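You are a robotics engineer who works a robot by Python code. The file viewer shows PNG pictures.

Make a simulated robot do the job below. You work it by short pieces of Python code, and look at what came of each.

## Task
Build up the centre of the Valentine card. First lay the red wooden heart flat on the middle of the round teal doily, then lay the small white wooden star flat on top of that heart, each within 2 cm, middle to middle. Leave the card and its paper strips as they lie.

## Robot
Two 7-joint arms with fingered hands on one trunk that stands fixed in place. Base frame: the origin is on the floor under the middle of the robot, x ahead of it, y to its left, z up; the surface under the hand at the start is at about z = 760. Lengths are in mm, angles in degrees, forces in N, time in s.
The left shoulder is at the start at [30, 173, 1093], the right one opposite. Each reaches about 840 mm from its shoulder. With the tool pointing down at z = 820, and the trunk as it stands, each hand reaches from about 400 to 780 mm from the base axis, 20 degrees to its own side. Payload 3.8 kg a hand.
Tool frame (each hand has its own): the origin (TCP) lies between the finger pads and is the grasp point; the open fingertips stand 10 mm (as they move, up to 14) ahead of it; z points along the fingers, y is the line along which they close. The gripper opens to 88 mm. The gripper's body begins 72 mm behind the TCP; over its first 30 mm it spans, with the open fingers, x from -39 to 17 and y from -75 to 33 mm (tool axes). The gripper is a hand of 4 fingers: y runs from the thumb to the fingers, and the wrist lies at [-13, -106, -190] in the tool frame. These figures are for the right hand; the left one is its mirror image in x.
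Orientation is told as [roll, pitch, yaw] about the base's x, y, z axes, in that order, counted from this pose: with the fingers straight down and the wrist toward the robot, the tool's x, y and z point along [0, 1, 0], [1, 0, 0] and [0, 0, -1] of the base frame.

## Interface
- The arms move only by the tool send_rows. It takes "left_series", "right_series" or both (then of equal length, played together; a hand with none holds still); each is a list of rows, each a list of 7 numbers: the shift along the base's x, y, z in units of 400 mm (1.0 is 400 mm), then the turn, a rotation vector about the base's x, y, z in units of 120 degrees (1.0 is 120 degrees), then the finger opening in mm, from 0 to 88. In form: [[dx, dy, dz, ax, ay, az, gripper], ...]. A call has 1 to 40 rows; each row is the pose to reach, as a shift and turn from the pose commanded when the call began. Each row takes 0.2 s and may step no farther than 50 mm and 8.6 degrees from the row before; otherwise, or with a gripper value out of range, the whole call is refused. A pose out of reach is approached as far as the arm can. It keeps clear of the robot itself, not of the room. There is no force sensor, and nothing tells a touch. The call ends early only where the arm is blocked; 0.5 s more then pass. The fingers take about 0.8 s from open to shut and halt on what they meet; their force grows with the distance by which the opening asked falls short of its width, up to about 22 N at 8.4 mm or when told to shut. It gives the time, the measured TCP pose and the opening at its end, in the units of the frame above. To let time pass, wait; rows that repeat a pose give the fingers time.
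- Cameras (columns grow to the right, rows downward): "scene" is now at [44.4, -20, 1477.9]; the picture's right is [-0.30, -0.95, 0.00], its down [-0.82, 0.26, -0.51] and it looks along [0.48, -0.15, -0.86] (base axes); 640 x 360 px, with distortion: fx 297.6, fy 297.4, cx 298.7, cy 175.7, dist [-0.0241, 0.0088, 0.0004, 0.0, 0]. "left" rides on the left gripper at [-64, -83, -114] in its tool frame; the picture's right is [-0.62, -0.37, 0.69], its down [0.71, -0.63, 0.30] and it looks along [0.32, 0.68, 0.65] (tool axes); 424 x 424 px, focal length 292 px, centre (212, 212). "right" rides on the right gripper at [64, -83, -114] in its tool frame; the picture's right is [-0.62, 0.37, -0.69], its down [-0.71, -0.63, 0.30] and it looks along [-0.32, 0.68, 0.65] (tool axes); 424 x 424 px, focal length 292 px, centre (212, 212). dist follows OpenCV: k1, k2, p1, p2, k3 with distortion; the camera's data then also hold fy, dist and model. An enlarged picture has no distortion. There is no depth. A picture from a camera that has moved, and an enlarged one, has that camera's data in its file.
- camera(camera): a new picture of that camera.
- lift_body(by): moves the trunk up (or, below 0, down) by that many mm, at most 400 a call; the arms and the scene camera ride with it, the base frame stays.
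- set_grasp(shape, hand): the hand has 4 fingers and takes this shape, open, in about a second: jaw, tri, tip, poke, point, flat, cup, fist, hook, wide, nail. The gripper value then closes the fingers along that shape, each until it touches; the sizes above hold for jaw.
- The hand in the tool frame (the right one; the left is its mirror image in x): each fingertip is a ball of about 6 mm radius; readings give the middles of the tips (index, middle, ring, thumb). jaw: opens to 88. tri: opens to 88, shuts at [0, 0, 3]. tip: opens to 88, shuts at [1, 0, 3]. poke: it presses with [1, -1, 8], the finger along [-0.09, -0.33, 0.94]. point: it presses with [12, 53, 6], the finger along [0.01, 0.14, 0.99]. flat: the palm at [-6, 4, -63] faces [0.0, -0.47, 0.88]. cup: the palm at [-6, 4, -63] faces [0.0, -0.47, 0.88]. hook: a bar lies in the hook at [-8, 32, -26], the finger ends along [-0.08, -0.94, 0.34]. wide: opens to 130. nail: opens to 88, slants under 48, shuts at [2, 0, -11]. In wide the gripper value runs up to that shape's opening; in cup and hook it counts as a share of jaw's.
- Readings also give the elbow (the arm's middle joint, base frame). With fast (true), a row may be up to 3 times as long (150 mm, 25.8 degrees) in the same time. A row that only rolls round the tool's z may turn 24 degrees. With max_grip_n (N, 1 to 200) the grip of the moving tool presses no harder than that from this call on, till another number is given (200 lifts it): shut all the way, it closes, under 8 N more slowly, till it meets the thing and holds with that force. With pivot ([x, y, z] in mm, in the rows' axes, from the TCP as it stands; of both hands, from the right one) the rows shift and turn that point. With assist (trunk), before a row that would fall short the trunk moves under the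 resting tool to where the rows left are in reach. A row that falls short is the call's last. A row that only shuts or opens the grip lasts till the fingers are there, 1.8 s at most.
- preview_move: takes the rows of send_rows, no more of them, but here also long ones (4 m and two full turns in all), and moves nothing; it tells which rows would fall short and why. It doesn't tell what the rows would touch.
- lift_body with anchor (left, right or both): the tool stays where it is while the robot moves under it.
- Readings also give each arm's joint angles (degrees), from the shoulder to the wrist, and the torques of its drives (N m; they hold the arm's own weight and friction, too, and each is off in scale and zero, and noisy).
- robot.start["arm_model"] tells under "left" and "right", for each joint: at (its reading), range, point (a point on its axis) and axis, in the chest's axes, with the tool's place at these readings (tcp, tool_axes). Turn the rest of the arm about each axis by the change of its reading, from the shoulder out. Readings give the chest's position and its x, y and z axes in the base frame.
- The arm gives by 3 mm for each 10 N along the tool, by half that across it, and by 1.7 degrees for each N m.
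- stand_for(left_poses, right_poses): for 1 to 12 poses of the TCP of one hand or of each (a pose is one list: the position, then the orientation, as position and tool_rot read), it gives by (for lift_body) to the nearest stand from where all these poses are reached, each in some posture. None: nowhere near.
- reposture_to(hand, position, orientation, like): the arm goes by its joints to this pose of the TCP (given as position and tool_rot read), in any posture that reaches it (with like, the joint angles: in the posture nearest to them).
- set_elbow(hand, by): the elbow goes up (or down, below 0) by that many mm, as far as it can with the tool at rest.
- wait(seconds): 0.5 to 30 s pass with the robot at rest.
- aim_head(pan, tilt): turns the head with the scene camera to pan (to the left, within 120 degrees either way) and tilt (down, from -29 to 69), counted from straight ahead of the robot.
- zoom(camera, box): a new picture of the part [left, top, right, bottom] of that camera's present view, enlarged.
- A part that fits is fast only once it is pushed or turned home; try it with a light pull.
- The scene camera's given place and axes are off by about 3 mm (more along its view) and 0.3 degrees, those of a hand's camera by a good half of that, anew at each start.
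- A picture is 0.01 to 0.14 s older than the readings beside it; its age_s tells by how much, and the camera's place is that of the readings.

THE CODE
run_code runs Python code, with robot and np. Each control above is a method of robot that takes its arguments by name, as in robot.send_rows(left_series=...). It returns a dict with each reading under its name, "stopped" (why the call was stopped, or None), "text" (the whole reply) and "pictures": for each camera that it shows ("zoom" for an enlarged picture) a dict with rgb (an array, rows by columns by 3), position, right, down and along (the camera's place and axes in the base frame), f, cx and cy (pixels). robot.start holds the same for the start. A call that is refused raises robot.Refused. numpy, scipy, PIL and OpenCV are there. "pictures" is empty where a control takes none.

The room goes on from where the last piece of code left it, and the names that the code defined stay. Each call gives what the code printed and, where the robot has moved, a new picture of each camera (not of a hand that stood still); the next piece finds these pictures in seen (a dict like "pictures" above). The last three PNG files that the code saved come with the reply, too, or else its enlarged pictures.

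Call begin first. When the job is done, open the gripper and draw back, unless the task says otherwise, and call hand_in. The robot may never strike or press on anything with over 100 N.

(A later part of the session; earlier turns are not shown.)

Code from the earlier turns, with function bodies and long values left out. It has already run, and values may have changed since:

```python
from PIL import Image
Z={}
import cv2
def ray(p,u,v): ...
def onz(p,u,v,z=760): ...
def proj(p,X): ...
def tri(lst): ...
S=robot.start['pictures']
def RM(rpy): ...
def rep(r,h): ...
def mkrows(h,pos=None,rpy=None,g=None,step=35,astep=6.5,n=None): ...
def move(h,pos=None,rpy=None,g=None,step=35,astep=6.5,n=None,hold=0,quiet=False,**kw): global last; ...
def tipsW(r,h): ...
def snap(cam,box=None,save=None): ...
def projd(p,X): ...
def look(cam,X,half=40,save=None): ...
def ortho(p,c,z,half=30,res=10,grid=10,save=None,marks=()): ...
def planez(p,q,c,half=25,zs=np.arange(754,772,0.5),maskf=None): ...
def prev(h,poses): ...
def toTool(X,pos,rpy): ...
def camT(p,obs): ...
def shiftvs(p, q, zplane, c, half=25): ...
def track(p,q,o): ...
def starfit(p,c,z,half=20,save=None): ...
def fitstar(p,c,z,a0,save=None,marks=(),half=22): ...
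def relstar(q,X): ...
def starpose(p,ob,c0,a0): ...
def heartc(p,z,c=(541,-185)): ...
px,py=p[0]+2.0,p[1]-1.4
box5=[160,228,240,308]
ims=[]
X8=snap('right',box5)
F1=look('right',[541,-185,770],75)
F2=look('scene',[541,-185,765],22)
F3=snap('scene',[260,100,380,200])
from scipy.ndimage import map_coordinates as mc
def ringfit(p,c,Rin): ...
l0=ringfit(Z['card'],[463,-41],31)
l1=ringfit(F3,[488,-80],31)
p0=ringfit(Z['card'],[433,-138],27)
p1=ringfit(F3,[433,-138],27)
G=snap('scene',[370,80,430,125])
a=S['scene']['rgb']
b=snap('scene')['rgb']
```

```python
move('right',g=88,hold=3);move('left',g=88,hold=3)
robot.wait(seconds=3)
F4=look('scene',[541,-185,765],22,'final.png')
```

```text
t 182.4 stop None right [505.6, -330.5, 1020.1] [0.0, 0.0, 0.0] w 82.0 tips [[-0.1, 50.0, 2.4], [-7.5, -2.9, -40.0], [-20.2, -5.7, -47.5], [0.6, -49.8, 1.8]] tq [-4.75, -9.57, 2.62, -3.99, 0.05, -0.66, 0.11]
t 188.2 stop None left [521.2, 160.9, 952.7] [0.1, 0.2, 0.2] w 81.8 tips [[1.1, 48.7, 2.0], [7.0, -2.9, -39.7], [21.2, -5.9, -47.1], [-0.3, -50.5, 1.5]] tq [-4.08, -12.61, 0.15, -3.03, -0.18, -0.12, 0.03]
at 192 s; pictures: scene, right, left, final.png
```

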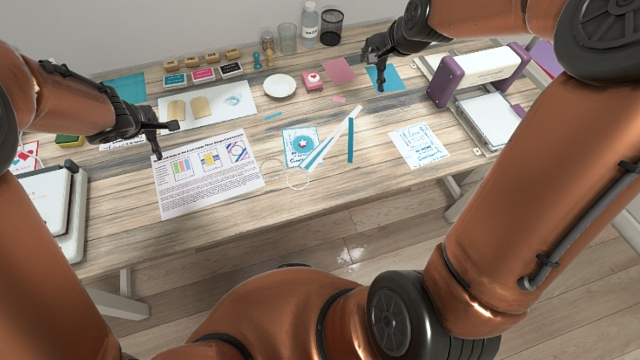

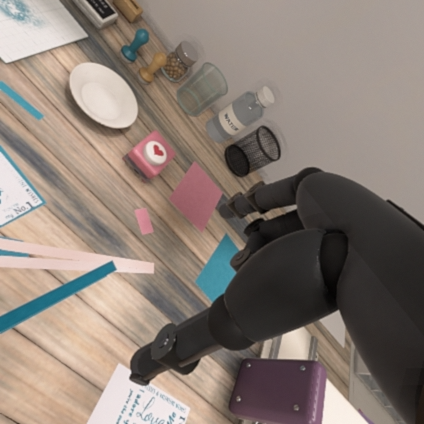

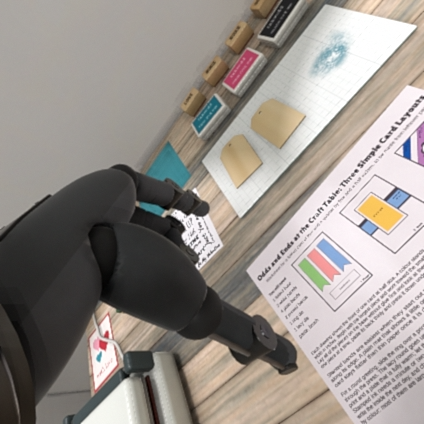

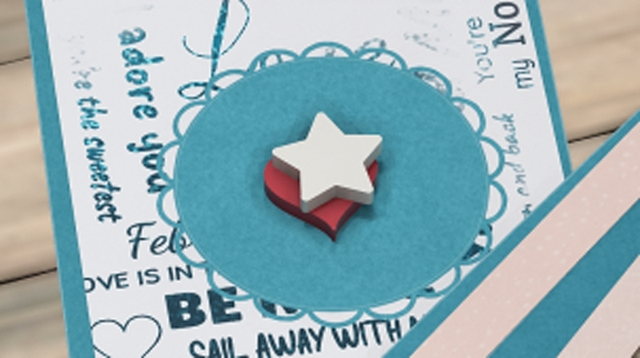

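Request:
hand_in()

```text
Handed in.
```

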